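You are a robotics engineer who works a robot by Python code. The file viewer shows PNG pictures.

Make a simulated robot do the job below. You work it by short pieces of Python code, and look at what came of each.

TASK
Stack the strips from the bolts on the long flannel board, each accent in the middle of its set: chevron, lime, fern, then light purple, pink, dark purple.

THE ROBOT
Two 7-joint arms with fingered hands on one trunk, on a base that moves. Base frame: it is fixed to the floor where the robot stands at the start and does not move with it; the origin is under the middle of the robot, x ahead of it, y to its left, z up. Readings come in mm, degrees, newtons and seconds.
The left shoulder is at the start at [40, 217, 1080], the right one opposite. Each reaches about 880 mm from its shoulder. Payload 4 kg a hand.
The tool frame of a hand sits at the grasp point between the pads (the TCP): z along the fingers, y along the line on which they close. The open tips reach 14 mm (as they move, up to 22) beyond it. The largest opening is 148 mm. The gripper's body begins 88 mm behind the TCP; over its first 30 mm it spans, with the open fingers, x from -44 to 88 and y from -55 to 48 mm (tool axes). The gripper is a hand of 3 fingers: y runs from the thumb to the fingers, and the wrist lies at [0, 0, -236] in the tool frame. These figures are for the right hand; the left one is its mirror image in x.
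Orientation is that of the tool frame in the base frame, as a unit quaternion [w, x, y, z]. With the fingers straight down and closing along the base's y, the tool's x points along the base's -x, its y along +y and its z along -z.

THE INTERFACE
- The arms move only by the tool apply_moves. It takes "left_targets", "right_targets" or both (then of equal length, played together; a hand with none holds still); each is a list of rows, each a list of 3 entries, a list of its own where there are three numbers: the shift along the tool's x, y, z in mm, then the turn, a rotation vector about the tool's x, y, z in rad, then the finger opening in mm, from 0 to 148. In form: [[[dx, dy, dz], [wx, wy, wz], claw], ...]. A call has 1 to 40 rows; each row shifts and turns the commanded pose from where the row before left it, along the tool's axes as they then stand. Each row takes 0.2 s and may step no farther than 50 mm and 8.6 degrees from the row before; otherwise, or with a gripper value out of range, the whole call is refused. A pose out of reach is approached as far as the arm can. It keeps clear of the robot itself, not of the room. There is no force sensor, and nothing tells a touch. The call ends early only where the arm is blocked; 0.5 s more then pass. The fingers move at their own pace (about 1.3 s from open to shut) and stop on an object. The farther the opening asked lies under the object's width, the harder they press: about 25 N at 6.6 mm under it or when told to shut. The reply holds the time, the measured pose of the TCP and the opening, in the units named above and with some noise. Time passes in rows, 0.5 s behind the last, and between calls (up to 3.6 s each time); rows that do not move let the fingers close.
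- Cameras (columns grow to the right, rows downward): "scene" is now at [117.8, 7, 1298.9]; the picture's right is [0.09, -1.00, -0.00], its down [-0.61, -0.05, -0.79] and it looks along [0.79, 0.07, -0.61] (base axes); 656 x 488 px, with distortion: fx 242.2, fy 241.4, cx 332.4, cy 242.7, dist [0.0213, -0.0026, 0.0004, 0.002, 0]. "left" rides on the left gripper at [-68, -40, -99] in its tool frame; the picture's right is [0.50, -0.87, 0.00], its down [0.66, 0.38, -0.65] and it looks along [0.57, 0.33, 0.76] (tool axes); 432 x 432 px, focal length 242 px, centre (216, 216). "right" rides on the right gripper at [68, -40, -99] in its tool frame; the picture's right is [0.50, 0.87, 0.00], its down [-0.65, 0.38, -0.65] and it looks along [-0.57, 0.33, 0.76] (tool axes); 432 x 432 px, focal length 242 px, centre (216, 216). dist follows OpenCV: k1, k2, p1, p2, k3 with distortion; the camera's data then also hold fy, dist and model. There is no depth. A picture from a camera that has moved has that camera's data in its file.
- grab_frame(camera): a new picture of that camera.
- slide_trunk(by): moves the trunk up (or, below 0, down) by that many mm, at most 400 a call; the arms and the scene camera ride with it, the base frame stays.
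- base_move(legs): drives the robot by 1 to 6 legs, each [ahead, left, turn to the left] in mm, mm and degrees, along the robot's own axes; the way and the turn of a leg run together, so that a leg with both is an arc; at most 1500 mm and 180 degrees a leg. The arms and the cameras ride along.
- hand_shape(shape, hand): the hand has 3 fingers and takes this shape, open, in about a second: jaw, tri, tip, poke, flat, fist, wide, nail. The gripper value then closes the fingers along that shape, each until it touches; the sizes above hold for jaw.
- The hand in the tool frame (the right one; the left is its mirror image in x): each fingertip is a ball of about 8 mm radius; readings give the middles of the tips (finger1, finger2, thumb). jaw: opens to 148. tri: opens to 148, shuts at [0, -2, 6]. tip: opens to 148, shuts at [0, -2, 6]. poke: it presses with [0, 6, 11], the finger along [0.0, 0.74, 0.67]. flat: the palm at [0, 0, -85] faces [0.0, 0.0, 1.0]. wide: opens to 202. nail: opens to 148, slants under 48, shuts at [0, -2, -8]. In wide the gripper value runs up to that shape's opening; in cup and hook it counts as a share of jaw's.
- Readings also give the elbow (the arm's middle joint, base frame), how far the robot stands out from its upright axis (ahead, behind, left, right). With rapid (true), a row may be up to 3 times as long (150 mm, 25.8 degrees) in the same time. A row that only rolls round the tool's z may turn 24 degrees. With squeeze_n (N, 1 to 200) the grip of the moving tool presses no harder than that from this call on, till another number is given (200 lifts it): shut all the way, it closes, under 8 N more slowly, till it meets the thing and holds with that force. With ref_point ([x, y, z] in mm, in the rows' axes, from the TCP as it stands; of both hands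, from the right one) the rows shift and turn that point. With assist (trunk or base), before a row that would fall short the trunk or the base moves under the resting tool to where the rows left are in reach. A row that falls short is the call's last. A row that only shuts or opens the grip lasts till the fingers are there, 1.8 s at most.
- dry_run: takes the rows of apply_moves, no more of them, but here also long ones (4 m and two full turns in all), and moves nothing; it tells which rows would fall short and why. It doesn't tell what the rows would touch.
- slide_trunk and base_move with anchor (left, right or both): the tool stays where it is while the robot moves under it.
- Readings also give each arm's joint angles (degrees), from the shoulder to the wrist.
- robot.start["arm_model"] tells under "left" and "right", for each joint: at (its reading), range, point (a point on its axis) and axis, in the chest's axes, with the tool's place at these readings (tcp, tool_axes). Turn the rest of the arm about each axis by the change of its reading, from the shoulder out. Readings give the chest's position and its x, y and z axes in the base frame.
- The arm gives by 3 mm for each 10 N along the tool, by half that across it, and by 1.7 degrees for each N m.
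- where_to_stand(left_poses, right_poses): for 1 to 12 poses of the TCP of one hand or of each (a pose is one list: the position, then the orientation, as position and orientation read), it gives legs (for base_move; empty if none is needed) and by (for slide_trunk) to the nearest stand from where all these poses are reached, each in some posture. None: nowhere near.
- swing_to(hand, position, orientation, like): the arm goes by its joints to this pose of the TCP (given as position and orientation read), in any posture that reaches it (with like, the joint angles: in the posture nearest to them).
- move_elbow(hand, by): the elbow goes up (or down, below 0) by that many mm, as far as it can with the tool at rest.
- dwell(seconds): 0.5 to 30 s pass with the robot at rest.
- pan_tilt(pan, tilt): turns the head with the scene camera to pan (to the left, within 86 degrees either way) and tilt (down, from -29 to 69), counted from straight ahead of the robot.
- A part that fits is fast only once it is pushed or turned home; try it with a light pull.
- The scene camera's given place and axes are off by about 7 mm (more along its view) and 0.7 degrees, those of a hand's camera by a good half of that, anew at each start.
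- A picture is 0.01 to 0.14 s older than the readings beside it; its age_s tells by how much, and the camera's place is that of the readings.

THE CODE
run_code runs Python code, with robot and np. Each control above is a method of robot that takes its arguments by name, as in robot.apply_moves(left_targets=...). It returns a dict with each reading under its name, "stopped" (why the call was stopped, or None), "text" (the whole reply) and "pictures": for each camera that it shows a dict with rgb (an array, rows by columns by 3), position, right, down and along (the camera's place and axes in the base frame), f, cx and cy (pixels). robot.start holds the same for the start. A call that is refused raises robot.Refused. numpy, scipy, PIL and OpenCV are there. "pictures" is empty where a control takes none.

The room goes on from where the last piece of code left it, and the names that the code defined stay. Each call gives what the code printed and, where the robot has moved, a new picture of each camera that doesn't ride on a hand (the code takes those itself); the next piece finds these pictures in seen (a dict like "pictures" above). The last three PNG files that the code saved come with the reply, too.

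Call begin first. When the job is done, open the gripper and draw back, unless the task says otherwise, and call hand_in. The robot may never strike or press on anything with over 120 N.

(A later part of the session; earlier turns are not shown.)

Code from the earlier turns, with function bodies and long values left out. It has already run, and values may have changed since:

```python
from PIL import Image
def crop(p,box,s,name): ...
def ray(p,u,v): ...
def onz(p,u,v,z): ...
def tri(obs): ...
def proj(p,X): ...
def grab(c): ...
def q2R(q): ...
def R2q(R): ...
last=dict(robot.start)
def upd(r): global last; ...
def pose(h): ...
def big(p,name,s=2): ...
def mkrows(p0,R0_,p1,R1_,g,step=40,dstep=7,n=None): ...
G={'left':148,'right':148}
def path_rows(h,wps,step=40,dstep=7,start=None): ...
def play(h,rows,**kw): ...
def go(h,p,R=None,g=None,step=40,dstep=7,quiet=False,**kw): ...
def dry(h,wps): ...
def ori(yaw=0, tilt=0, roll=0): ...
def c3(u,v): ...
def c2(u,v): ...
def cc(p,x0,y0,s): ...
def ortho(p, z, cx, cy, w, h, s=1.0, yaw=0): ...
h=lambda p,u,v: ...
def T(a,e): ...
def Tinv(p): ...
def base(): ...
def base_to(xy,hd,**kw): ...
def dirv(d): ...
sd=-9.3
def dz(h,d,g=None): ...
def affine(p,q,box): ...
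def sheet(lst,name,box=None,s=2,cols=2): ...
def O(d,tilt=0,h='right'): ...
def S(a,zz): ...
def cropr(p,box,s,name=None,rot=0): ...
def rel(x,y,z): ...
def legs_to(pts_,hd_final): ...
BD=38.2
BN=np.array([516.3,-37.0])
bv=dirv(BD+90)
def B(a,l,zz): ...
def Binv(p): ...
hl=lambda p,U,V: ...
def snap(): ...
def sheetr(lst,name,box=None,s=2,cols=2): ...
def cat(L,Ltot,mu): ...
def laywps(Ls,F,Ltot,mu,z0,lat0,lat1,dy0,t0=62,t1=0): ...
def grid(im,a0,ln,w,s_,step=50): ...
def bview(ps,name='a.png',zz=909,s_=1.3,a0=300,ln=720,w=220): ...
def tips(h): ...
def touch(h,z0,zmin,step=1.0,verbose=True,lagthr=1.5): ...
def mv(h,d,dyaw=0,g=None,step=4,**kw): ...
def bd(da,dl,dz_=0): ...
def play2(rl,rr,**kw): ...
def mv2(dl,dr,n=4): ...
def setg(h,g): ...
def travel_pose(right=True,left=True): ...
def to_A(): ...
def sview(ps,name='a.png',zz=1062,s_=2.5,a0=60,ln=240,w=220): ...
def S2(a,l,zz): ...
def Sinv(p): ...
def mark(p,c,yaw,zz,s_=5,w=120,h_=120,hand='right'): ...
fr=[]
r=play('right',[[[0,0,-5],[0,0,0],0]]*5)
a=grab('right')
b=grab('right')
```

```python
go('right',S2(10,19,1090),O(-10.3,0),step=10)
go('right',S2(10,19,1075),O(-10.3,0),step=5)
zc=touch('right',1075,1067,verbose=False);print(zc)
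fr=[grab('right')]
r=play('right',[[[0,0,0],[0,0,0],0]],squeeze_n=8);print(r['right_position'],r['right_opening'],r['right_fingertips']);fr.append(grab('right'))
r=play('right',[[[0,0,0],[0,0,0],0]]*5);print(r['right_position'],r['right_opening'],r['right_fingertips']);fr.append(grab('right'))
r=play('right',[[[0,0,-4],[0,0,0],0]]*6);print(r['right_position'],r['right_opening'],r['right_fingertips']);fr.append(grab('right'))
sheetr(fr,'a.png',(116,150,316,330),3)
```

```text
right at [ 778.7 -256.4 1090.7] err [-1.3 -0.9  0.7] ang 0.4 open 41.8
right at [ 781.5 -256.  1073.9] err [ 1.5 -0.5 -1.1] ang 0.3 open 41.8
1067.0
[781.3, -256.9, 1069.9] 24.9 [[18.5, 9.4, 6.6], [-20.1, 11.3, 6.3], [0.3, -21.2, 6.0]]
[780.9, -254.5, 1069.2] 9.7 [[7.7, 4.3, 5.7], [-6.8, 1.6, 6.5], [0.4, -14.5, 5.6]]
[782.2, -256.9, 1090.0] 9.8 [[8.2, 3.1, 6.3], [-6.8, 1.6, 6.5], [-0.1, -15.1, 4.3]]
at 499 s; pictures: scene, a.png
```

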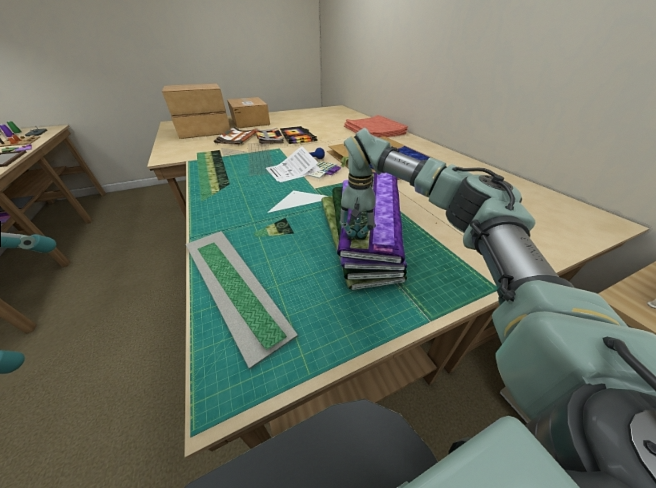

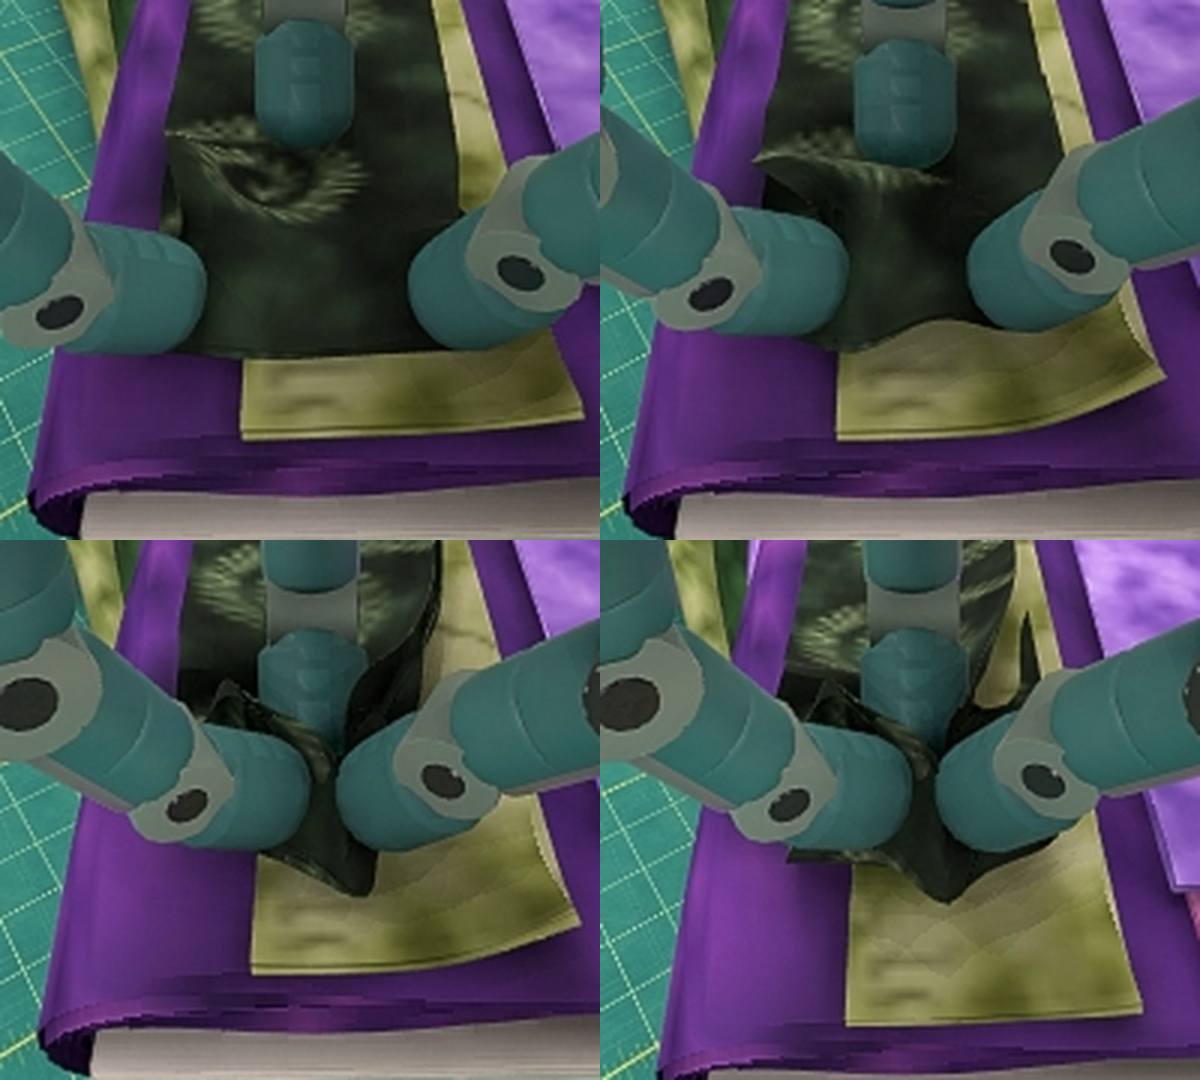

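```python
def left_view_A():
    if last['left_shape']!='wide': upd(robot.hand_shape(shape='wide',hand='left'));G['left']=202
    go('left',[540,100,1280],O(-35,38,'left'),quiet=True)
left_view_A()
def peel_wps(l): return [(S2(30,l,1180),O(sd,10)),(S2(110,l,1300),O(sd,35)),(S2(165,l,1420),O(sd,55)),(S2(170,l,1545),O(sd,70)),(S2(160,l,1600),O(sd,78)),(S2(130,l,1630),O(sd,80))]
w=peel_wps(15);fr=[]
r=play('right',path_rows('right',w[:2],step=15,dstep=4));print(r['right_opening']);snap();a=grab('right')
r=play('right',path_rows('right',w[2:],step=15,dstep=4));print(r['right_opening'],r['right_joint angles']);upd(robot.dwell(seconds=2));snap();b=grab('right')
sheetr(fr,'a.png',(130,0,370,330),2.6);sheetr([a,b],'b.png',(86,150,346,432),2.3)
```

```text
9.8
9.8 [133.7, 30.9, -100.5, 58.3, -156.9, 87.8, 149.2]
at 514 s; pictures: scene, a.png, b.png
```

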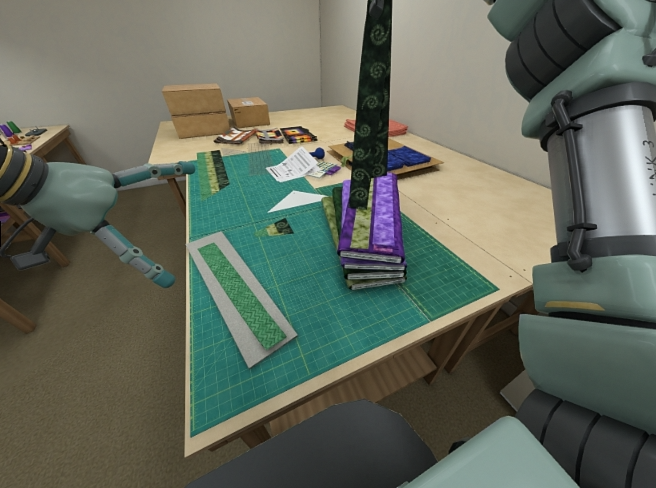

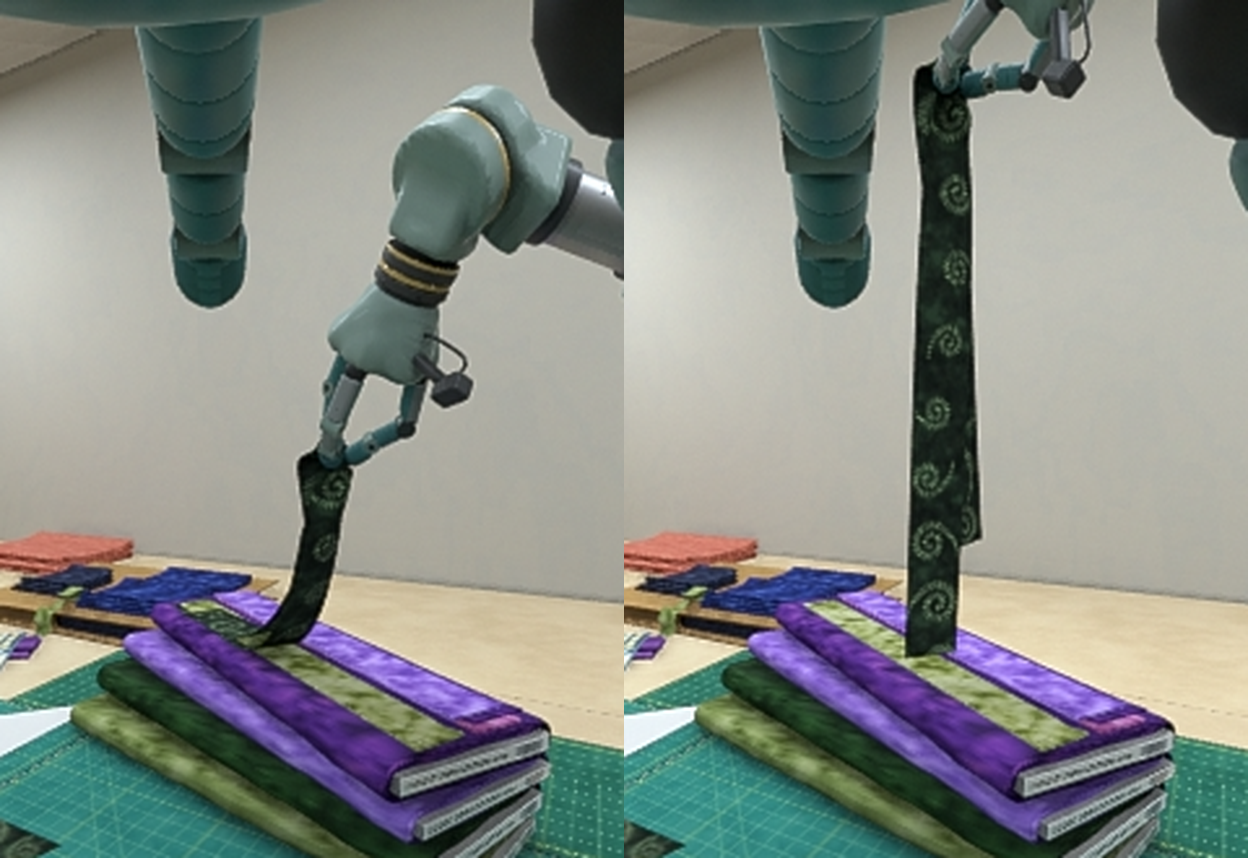

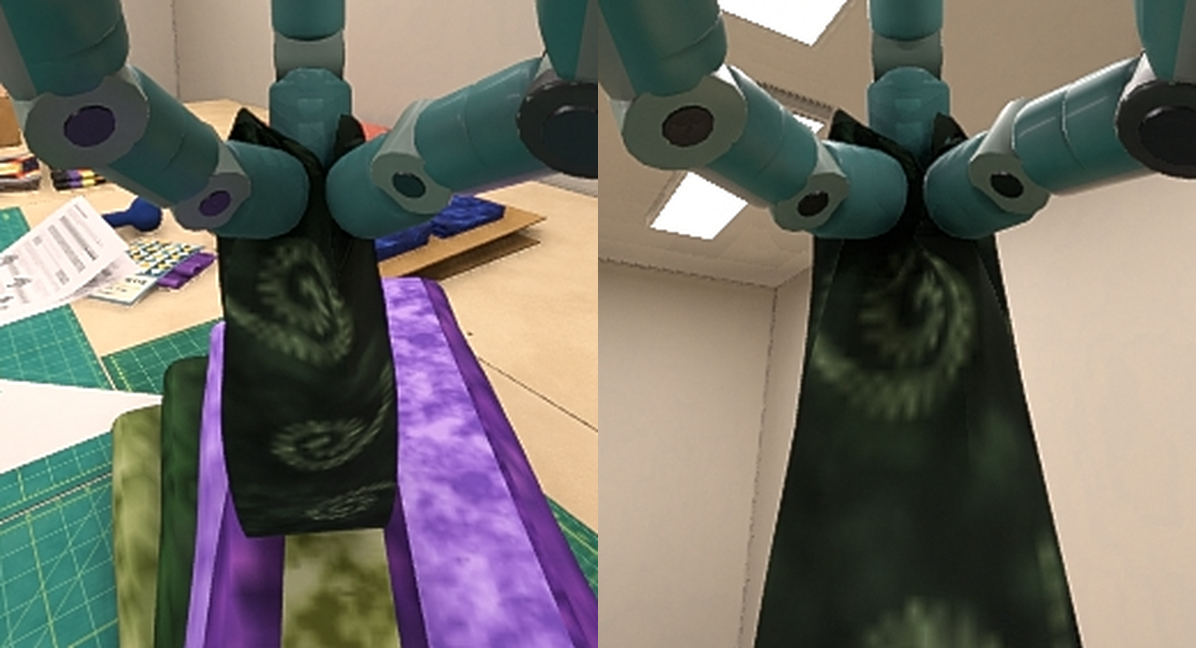

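```python
def carry_to(ta,hd):
    go('left',rel(430,280,1300),O(base()[2]-20,30,'left'),quiet=True)
    w=[([800,-150,1630],O(15,75)),(rel(600,-50,1560),O(base()[2]+25,65))]
    r=play('right',path_rows('right',w,step=20,dstep=4))
    r=upd(robot.base_move(legs=legs_to([T(-325,-335),T(ta,-335)],hd)));print('base',base(),Tinv(base()),r['stopped'],r['right_opening'],last['trunk travel left (down, up)'])
carry_to(260,-10)
upd(robot.pan_tilt(pan=-35,tilt=48))
PL0,PL1=-120,-140
w=[(B(530,PL0,1480),O(BD,64)),(B(400,PL0,1400),O(BD,60)),(B(200,-130,1200),O(BD,35)),(B(0,PL1,930),O(BD,0))]
dry('right',w)
dry('left',[([800,520,1170],O(-75,20,'left'))])
```

```text
base [412.3 511.3  -9.7] [ 262.8 -334.5] None 10.0 [-472.0, 33.0]
every row is in reach
right fingertips at the last pose, as now bent (base frame): [[596.0, -143.0, 922.0], [611.0, -142.0, 922.0], [606.0, -160.0, 924.0]]
every row is in reach
left fingertips at the last pose, as now bent (base frame): [[694.0, 549.0, 1160.0], [826.0, 425.0, 1215.0], [877.0, 598.0, 1163.0]]
at 532 s; pictures: scene
```

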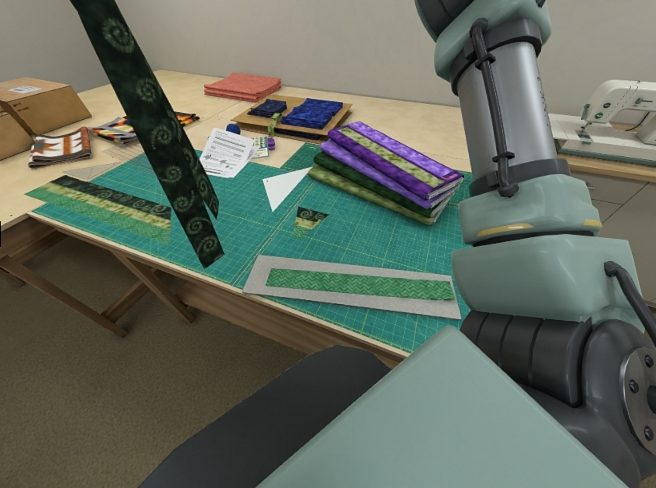

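```python
go('right',B(530,PL0,1520),O(BD,64),step=15,dstep=3)
wl=[([800,620,1230],O(-55,25,'left')),(B(480,230,1130),O(-62,15,'left'))]
dry('left',wl)
r=play('left',path_rows('left',wl));print(r['left_position'],r['left_joint angles'])
go('right',B(530,PL0,1480),O(BD,64),step=8,dstep=3)
upd(robot.dwell(seconds=3))
fr=[];b=snap();s=grab('scene')
cropr(b,(0,0,432,432),2,'a.png',180);big(s,'b.png')
```

```text
right at [1006.6  195.3 1520.7] err [-0.4 -1.2  0.7] ang 0.2 open 10.1
every row is in reach
left fingertips at the last pose, as now bent (base frame): [[642.0, 447.0, 1126.0], [800.0, 352.0, 1166.0], [809.0, 536.0, 1128.0]]
[751.3, 440.7, 1129.6] [95.8, 16.9, -83.1, 132.5, -126.5, 104.1, 151.1]
right at [1006.4  198.1 1481.3] err [-0.6  1.6  1.3] ang 0.8 open 10.1
at 548 s; pictures: scene, a.png, b.png
```

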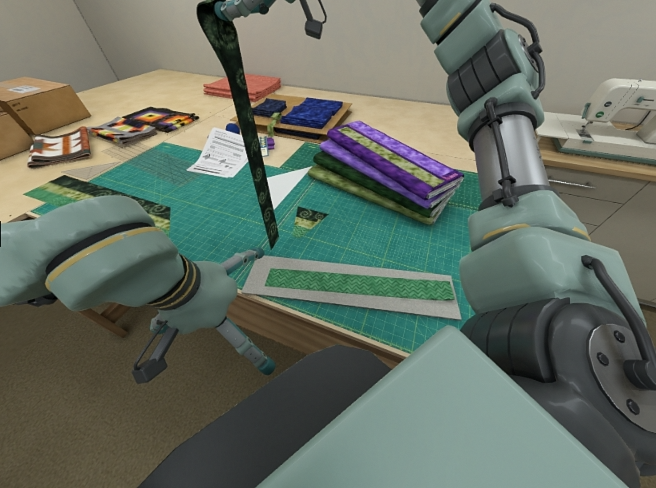

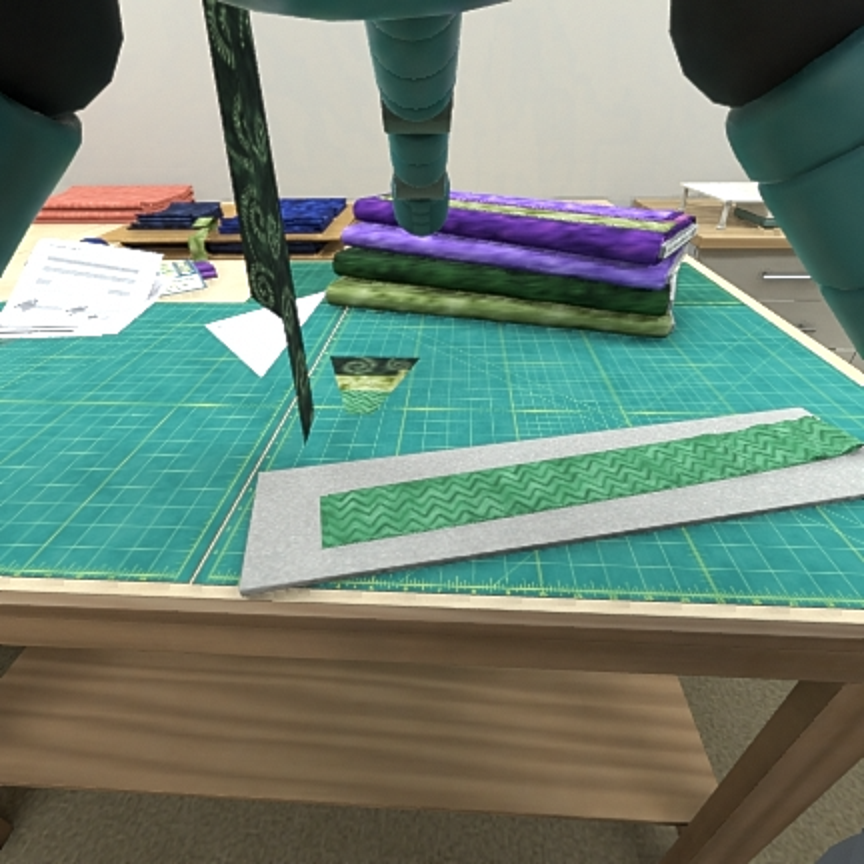

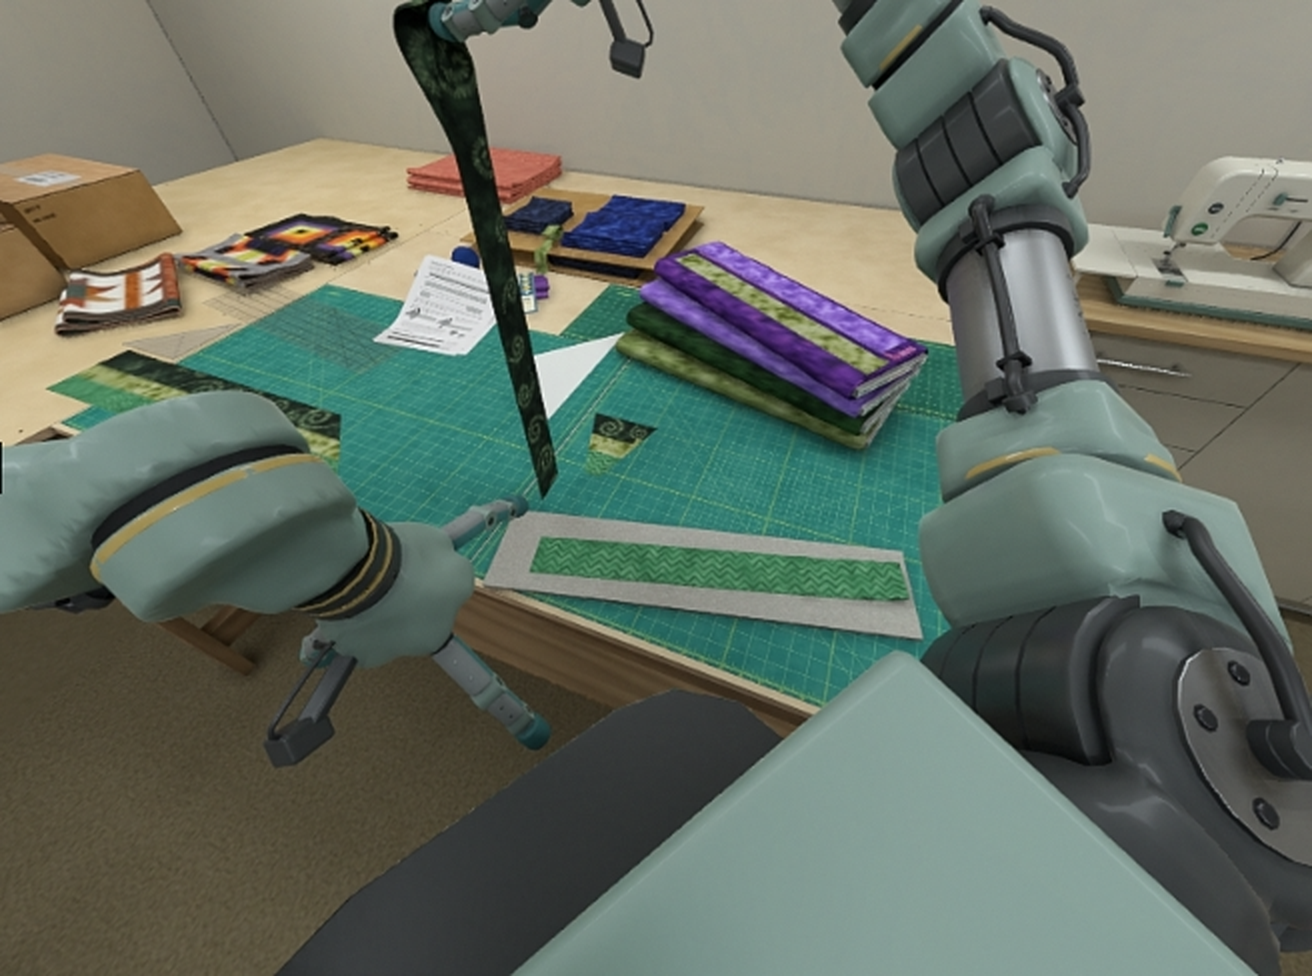

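```python
def onl(p,u,v,l):
    o,d=ray(p,u,v);n=np.array([*bv,0]);t=(l-(o[:2]-BN)@bv)/(d@n);return Binv(o+t*d)
print(tri([hl(b,305,441),h(s,544,499)]),Binv(tri([hl(b,305,441),h(s,544,499)])[0]))
print(onl(*hl(b,305,441),PL0+32),onl(*hl(b,314,410),PL0-32),onl(*hl(b,281,318),PL0+12),onl(*hl(b,251,298),PL0-45))
def bview2(ps,name='a.png',zz=904,s_=1.3,a0=300,ln=720,w=220,l0=-130):
    c=B(a0,l0,0)
    im=np.hstack([grid(ortho(p,zz,c[0],c[1],w,ln,s_,BD),a0,ln,w,s_) for p in ps]);Image.fromarray(im).save(name)
fr=[]
for a_,z_,t_ in [(528,1450,64),(520,1432,63),(495,1412,63),(445,1402,62)]:
    go('right',B(a_,PL0,z_),O(BD,t_),step=5,dstep=2,quiet=True);snap()
sheetr(fr,'b.png',(90,130,290,290),3)
bview2(fr,a0=500,ln=300,w=200,s_=1.4)
```

```text
(array([996.7, 238.7, 920.6]), [7.0, 7.0]) [548.  -80.5 920.6]
[554.2 -88.  920.7] [ 546.8 -152.   917.9] [ 557.9 -108.  1044.1] [ 590.6 -165.  1045.6]
at 555 s; pictures: scene, b.png, a.png
```

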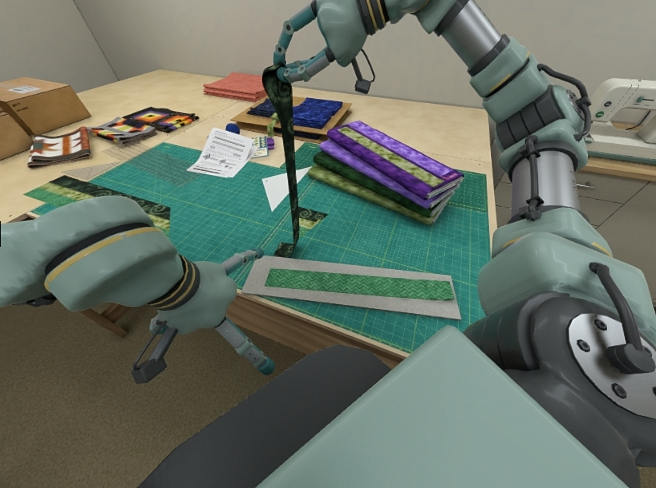

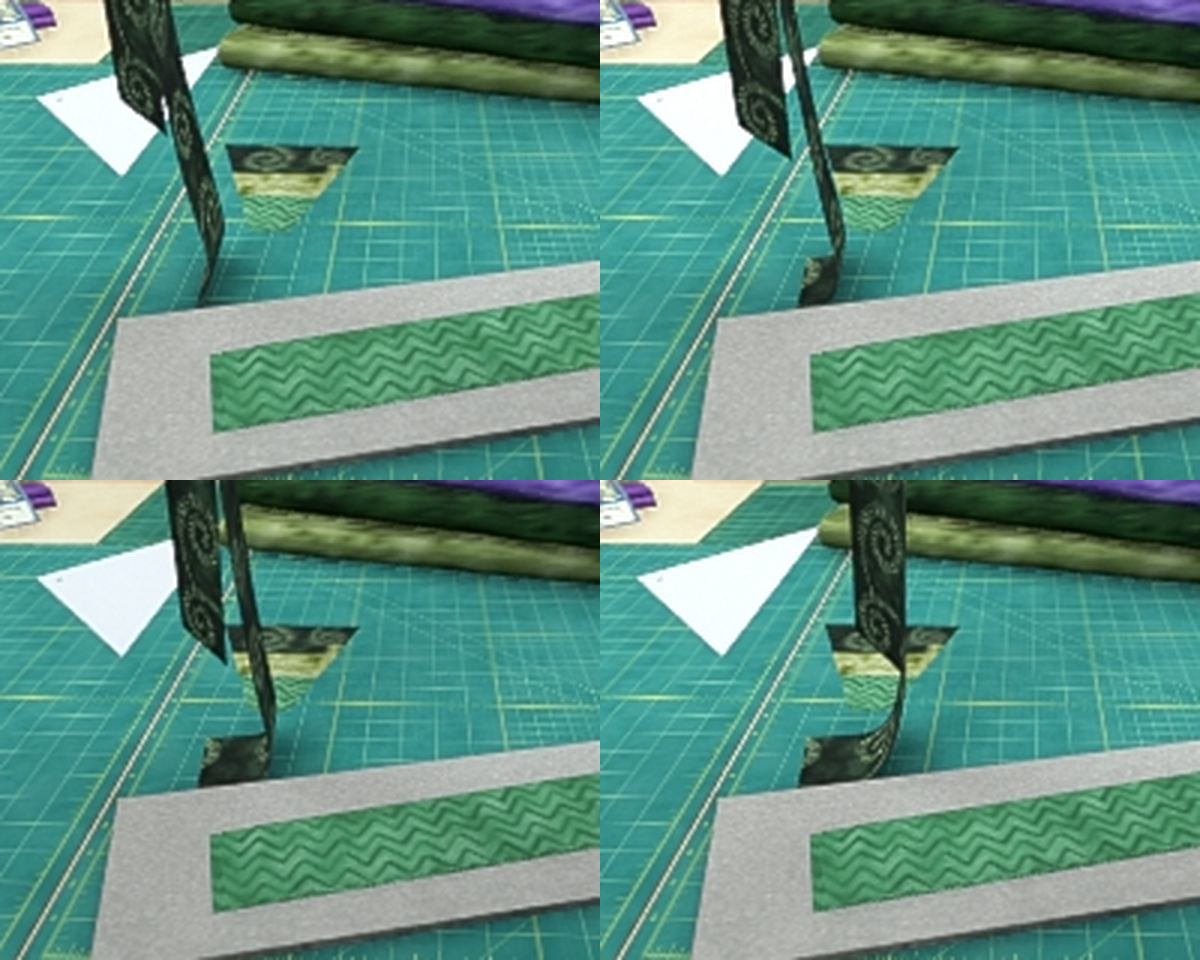

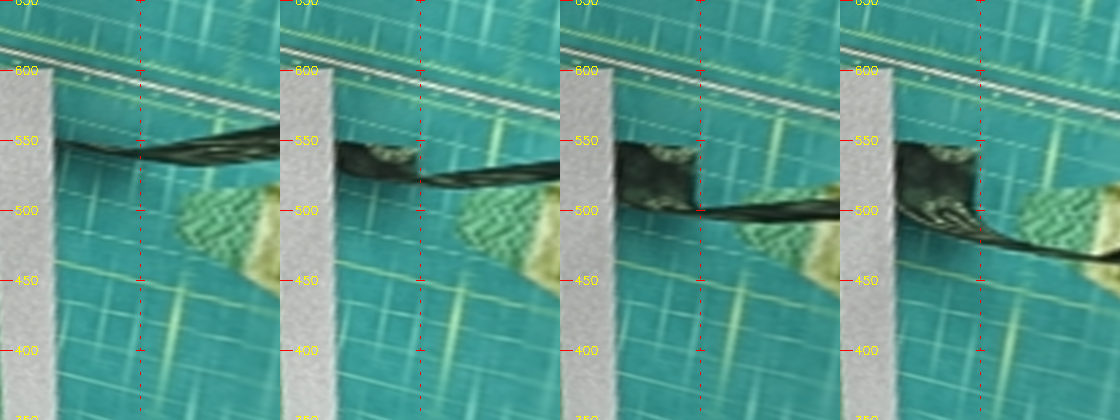

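```python
fr=[];F=535
w=laywps([45,60,80,100,125,150],F,555,0.7,900,-135,-160,0)
r=play('right',path_rows('right',w,step=7,dstep=2));snap()
w=laywps([200,250,300,350,400,440],F,552,0.5,906,-135,-160,0)+[(B(F-545,-160,926),O(BD,0))]
dry('right',w)
r=play('right',path_rows('right',w,step=9,dstep=2));print(Binv(r['right_position']),r['right_opening']);snap()
s=grab('scene');p=grab('right')
big(p,'b.png')
bview2(fr+[s,p])
```

```text
every row is in reach
right fingertips at the last pose, as now bent (base frame): [[599.0, -168.0, 921.0], [614.0, -167.0, 921.0], [610.0, -185.0, 923.0]]
[ -12.2 -160.5  927.3] 9.7
at 576 s; pictures: scene, b.png, a.png
```

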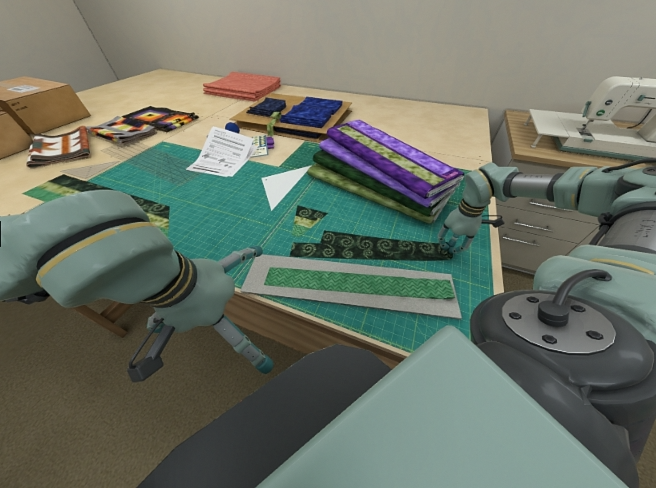

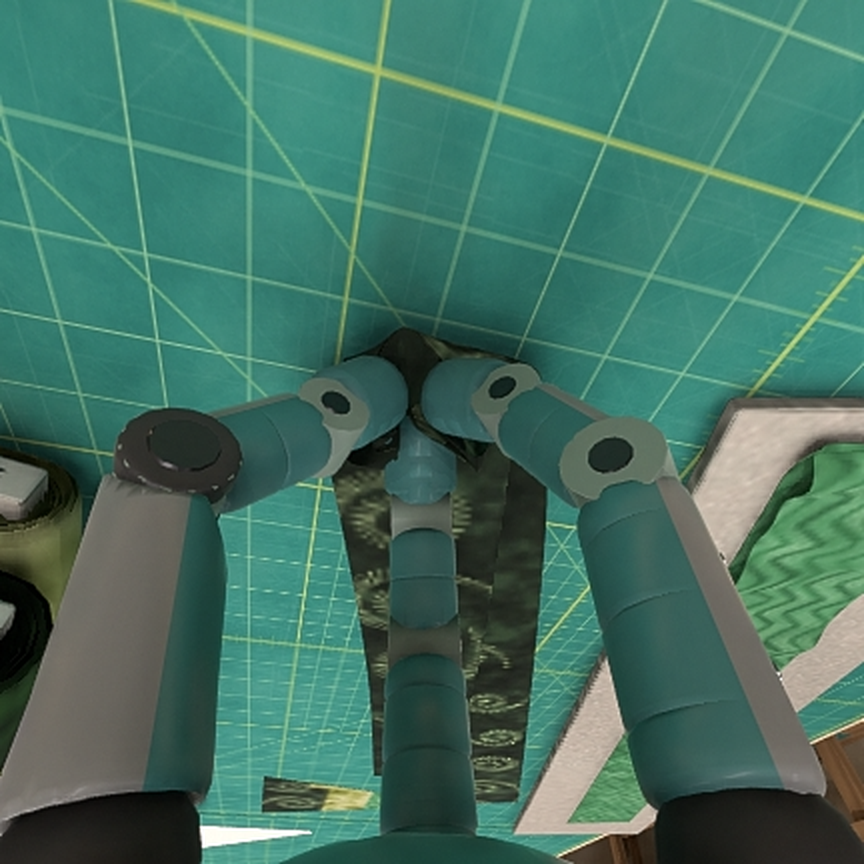

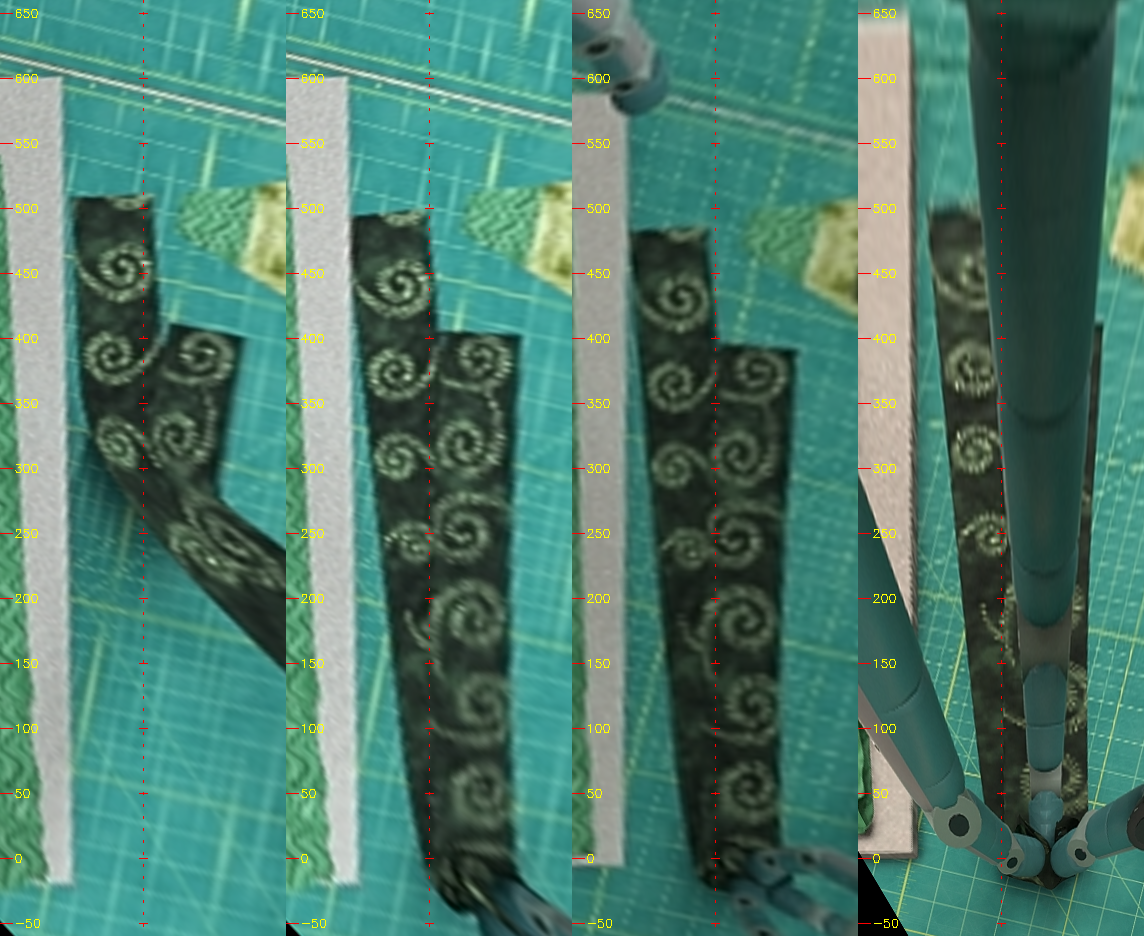

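```python
go('right',B(-9,-160,920),O(BD,0),step=4)
r=play('right',[[[0,0,0],[0,0,0],40]],squeeze_n=200);print(r['right_opening'])
r=play('right',[[[0,0,0],[0,0,0],70]])
go('right',B(-9,-160,980),O(BD,0),step=10,g=70)
go('right',B(-10,-160,990),O(BD,0),g=148);setg('right',148);a=grab('right')
go('right',B(340,-140,1060),O(BD,10));b=grab('right')
cropr(a,(110,130,330,350),4,'b.png',180)
bview2([a,b,grab('left')],zz=906)
```

```text
right at [ 609.4 -168.5  920.1] err [ 1.2 -0.2  0.1] ang 0.2 open 9.7
40.4
right at [ 608.7 -165.5  979.9] err [ 0.5  2.8 -0.1] ang 0.7 open 69.5
right at [ 607.2 -171.   990.6] err [-0.2 -2.1  0.6] ang 0.4 open 143.4
right at [ 871.9   62.7 1060.8] err [ 1.8 -0.5  0.8] ang 0.5 open 145.7
at 585 s; pictures: scene, b.png, a.png
```

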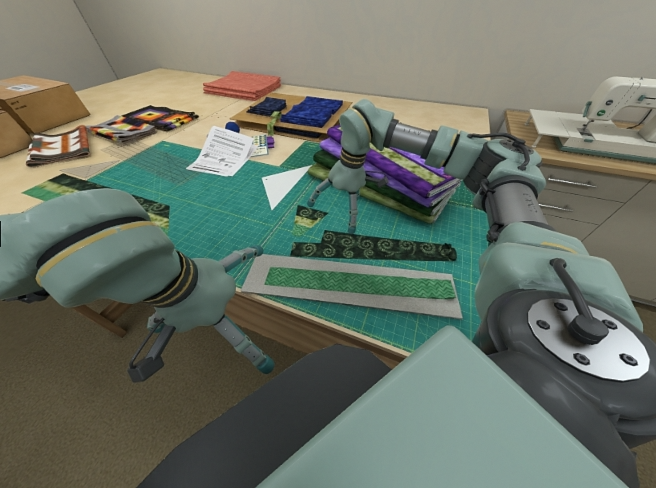

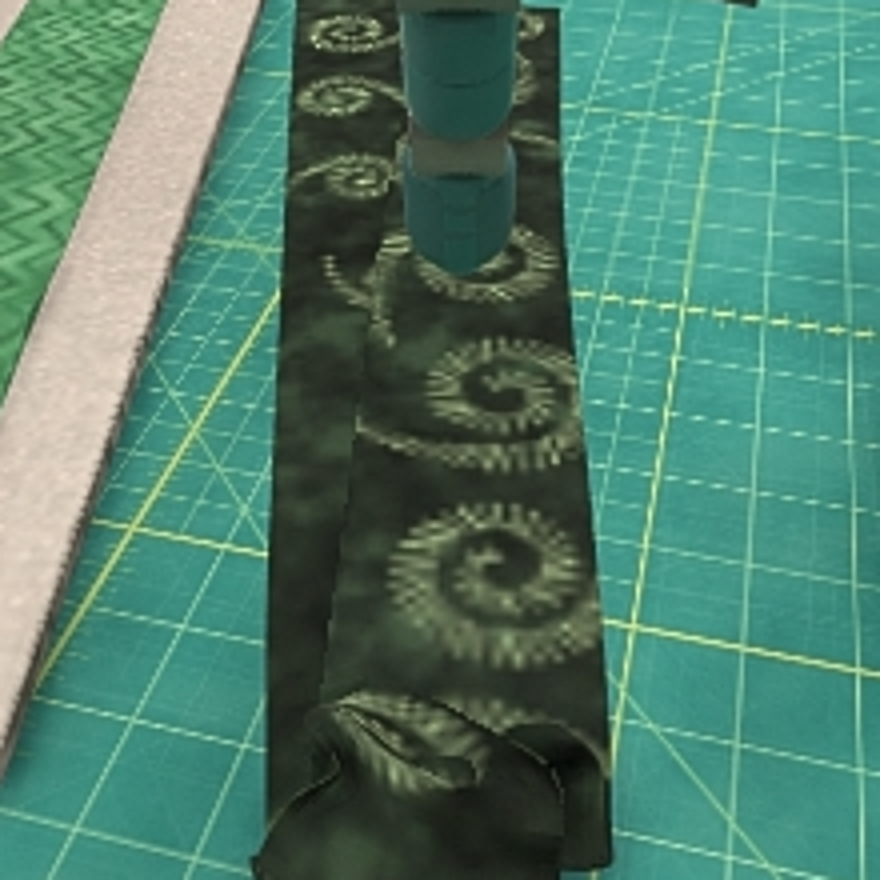

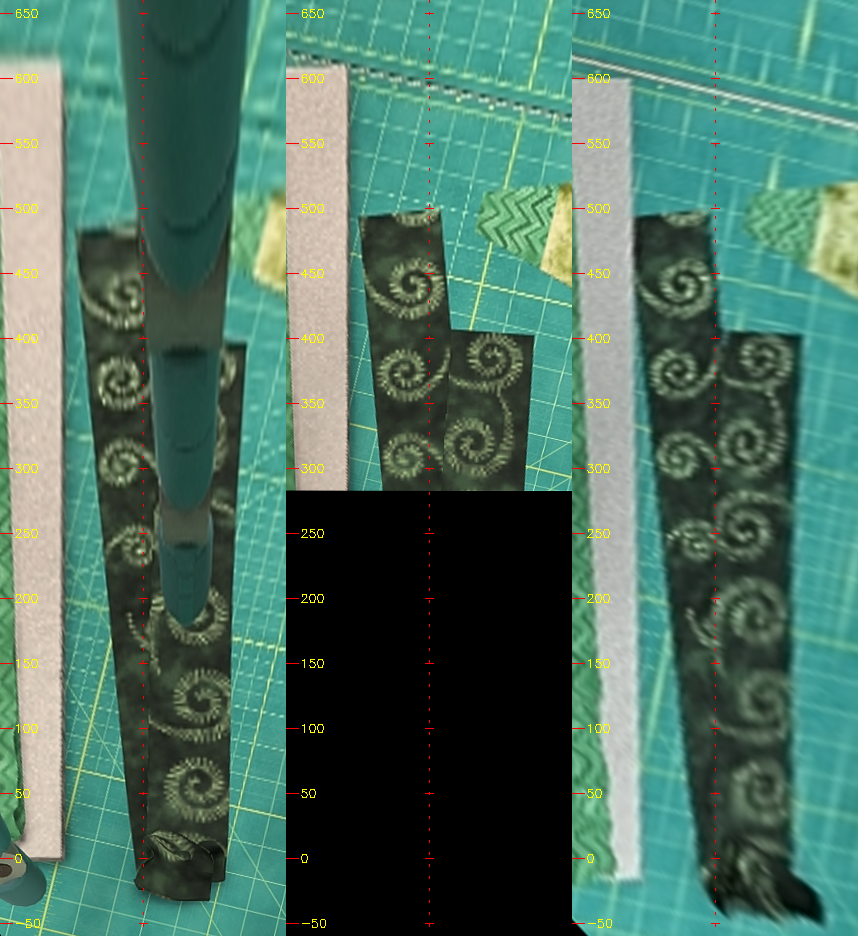

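```python
setg('right',20)
go('right',B(390,-178,960),O(BD-2.5,15));go('right',B(390,-178,930),O(BD-2.5,15),step=8)
zc=touch('right',930,918)
fr=[]
r=mv('right',bd(35,10),2);snap()
r=mv('right',bd(30,25),3);snap()
s=grab('scene');a=grab('right')
bview2(fr+[s,a],zz=906)
```

```text
right at [932.4  64.7 960.2] err [-0.5  0.4  0.2] ang 0.2 open 21.2
right at [931.4  64.  929.4] err [-1.5 -0.3 -0.6] ang 0.2 open 21.2
929.0 lag 0.3 scale 0.27 [0. 0. 0.] 21.2
928.0 lag -1.4 scale 0.83 [0. 0. 0.] 21.2
927.0 lag -0.1 scale 1.3 [0. 0. 0.] 21.2
926.0 lag -0.7 scale 0.52 [0. 0. 0.] 21.2
925.0 lag 1.1 scale 0.5 [0. 0. 0.] 21.2
924.0 lag -1.0 scale 0.36 [0. 0. 0.] 21.2
923.0 lag 0.4 scale 0.38 [0. 0. 0.] 21.2
922.0 lag -1.1 scale 2.35 [0. 0. 0.] 21.2
921.0 lag 0.6 scale -0.21 [0. 0. 0.] 21.2
920.0 lag -0.9 scale 0.52 [0. 0. 0.] 21.2
919.0 lag 0.6 scale 0.09 [0. 0. 0.] 21.3
918.0 lag 1.6 scale -0.03 [0. 0. 0.] 20.9
at 601 s; pictures: scene, a.png
```

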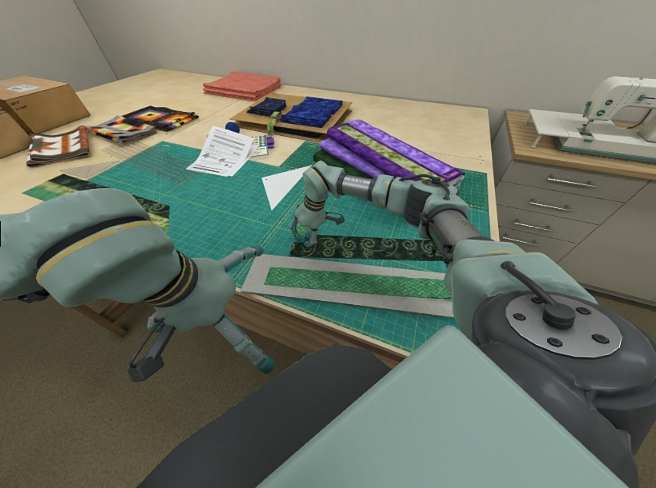

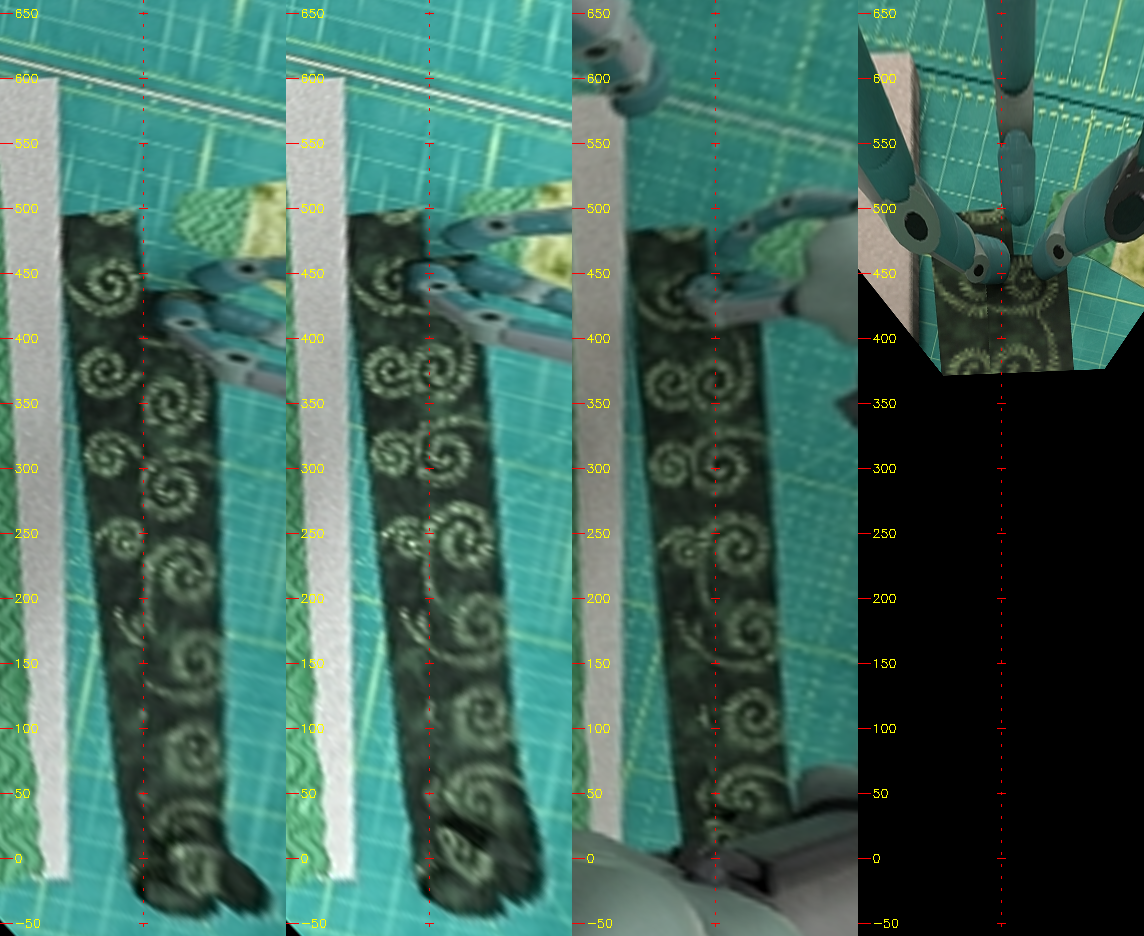

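```python
fr=[]
r=mv('right',bd(16,25),2);snap()
r=mv('right',bd(12,12),1);snap();print(Binv(r['right_position']))
mv('right',bd(0,0,40),step=8)
go('right',B(380,-115,1060),O(BD,10),g=100);b=grab('right')
go('right',B(-10,-140,1080),O(BD,0));
go('right',B(-40,-155,990),O(BD,0),step=15);a=grab('right')
cropr(a,(110,110,330,330),4,'b.png',180)
bview2(fr+[b,a],zz=906)
```

```text
[ 482.6 -107.3  920.7]
right at [ 886.9  108.8 1061.2] err [0.9 1.2 1.2] ang 0.2 open 99.1
right at [ 591.8 -154.  1079.1] err [-3.2 -0.8 -0.9] ang 0.3 open 99.1
right at [ 583.3 -184.3  991.1] err [ 2.6 -0.8  1.1] ang 0.2 open 99.1
at 612 s; pictures: scene, b.png, a.png
```

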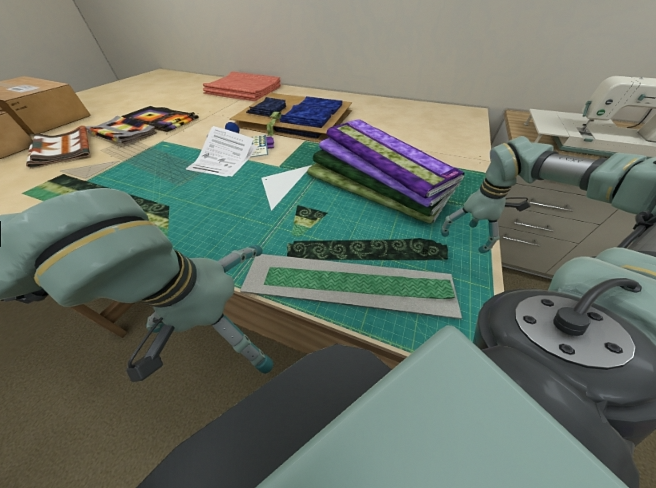

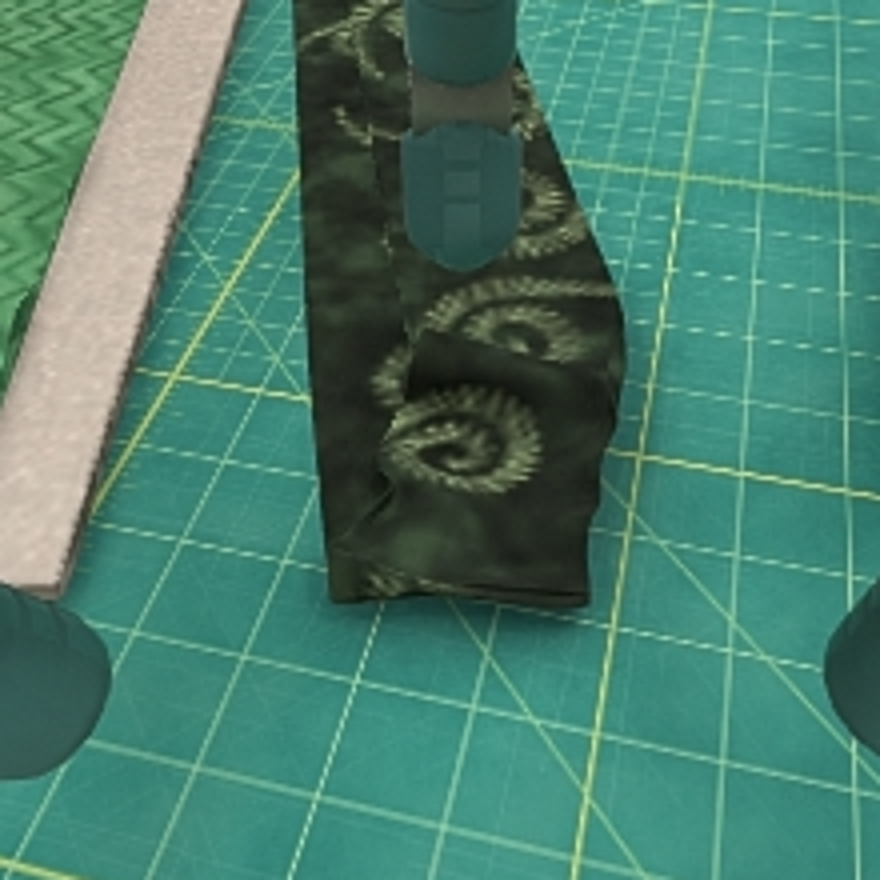

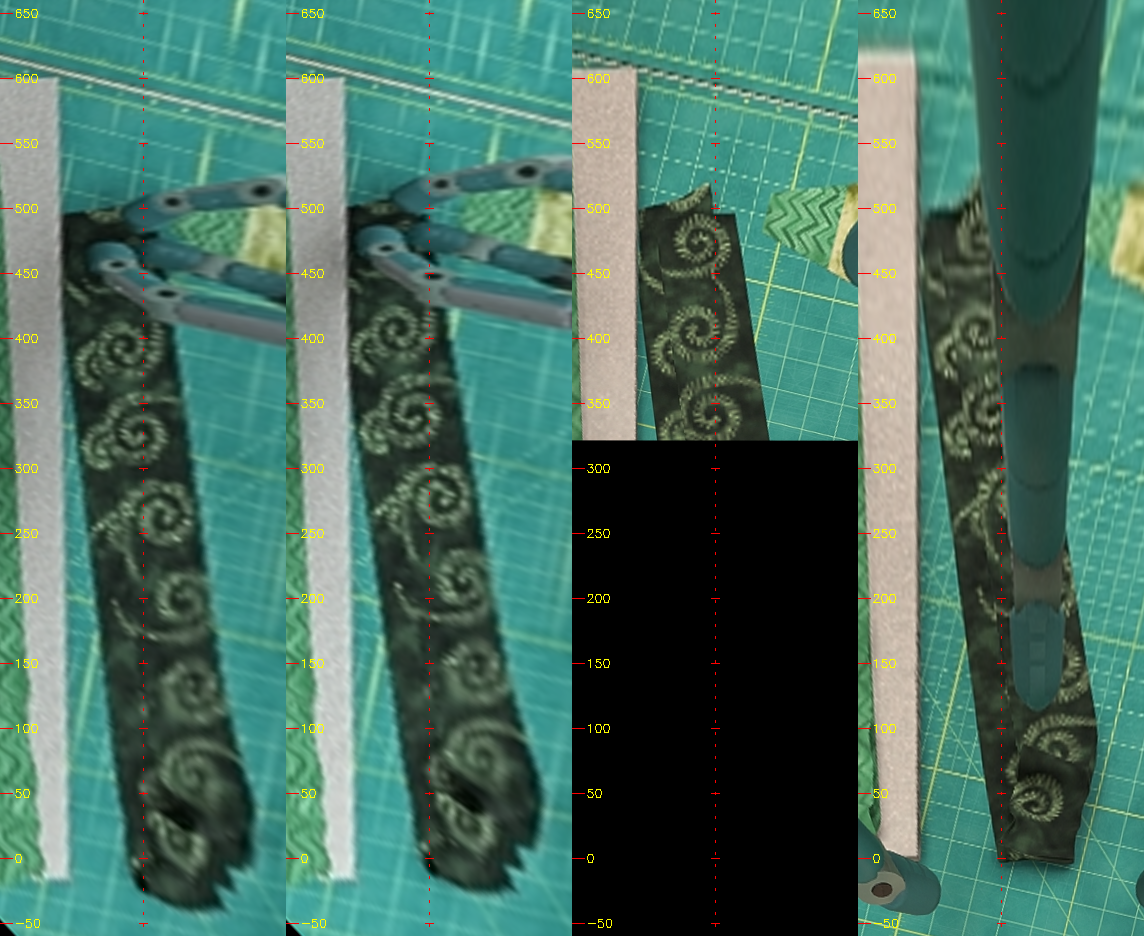

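```python
def travel_pose():
    hd=base()[2]
    p=pose('right')[0];go('right',[p[0],p[1],max(p[2],1150)],quiet=True)
    p=pose('left')[0];go('left',[p[0],p[1],max(p[2],1180)],quiet=True)
    if last['left_shape']!='wide': upd(robot.hand_shape(shape='wide',hand='left'));G['left']=202
    go('left',rel(430,250,1280),O(hd-40,25,'left'),quiet=True)
    go('right',rel(450,-250,1250),O(hd+10,5),g=148,quiet=True)
travel_pose();to_A()
go('right',S(-20,1230),O(sd,0));a=grab('right')
go('right',S(0,1140),O(sd,0));b=grab('right')
sview([a,b],zz=1060);sview([a,b],'b.png',zz=1060,a0=260,ln=640,s_=1.4)
```

```text
base [  80.6 -189.9   24.4] [-330.1  166. ] None [-469.0, 37.0]
right at [ 746.9 -269.3 1229.8] err [-0.5  0.1 -0.2] ang 0.1 open 146.9
right at [ 769.5 -275.1 1140.2] err [ 2.4 -2.5  0.2] ang 0.2 open 146.9
at 633 s; pictures: scene, a.png, b.png
```

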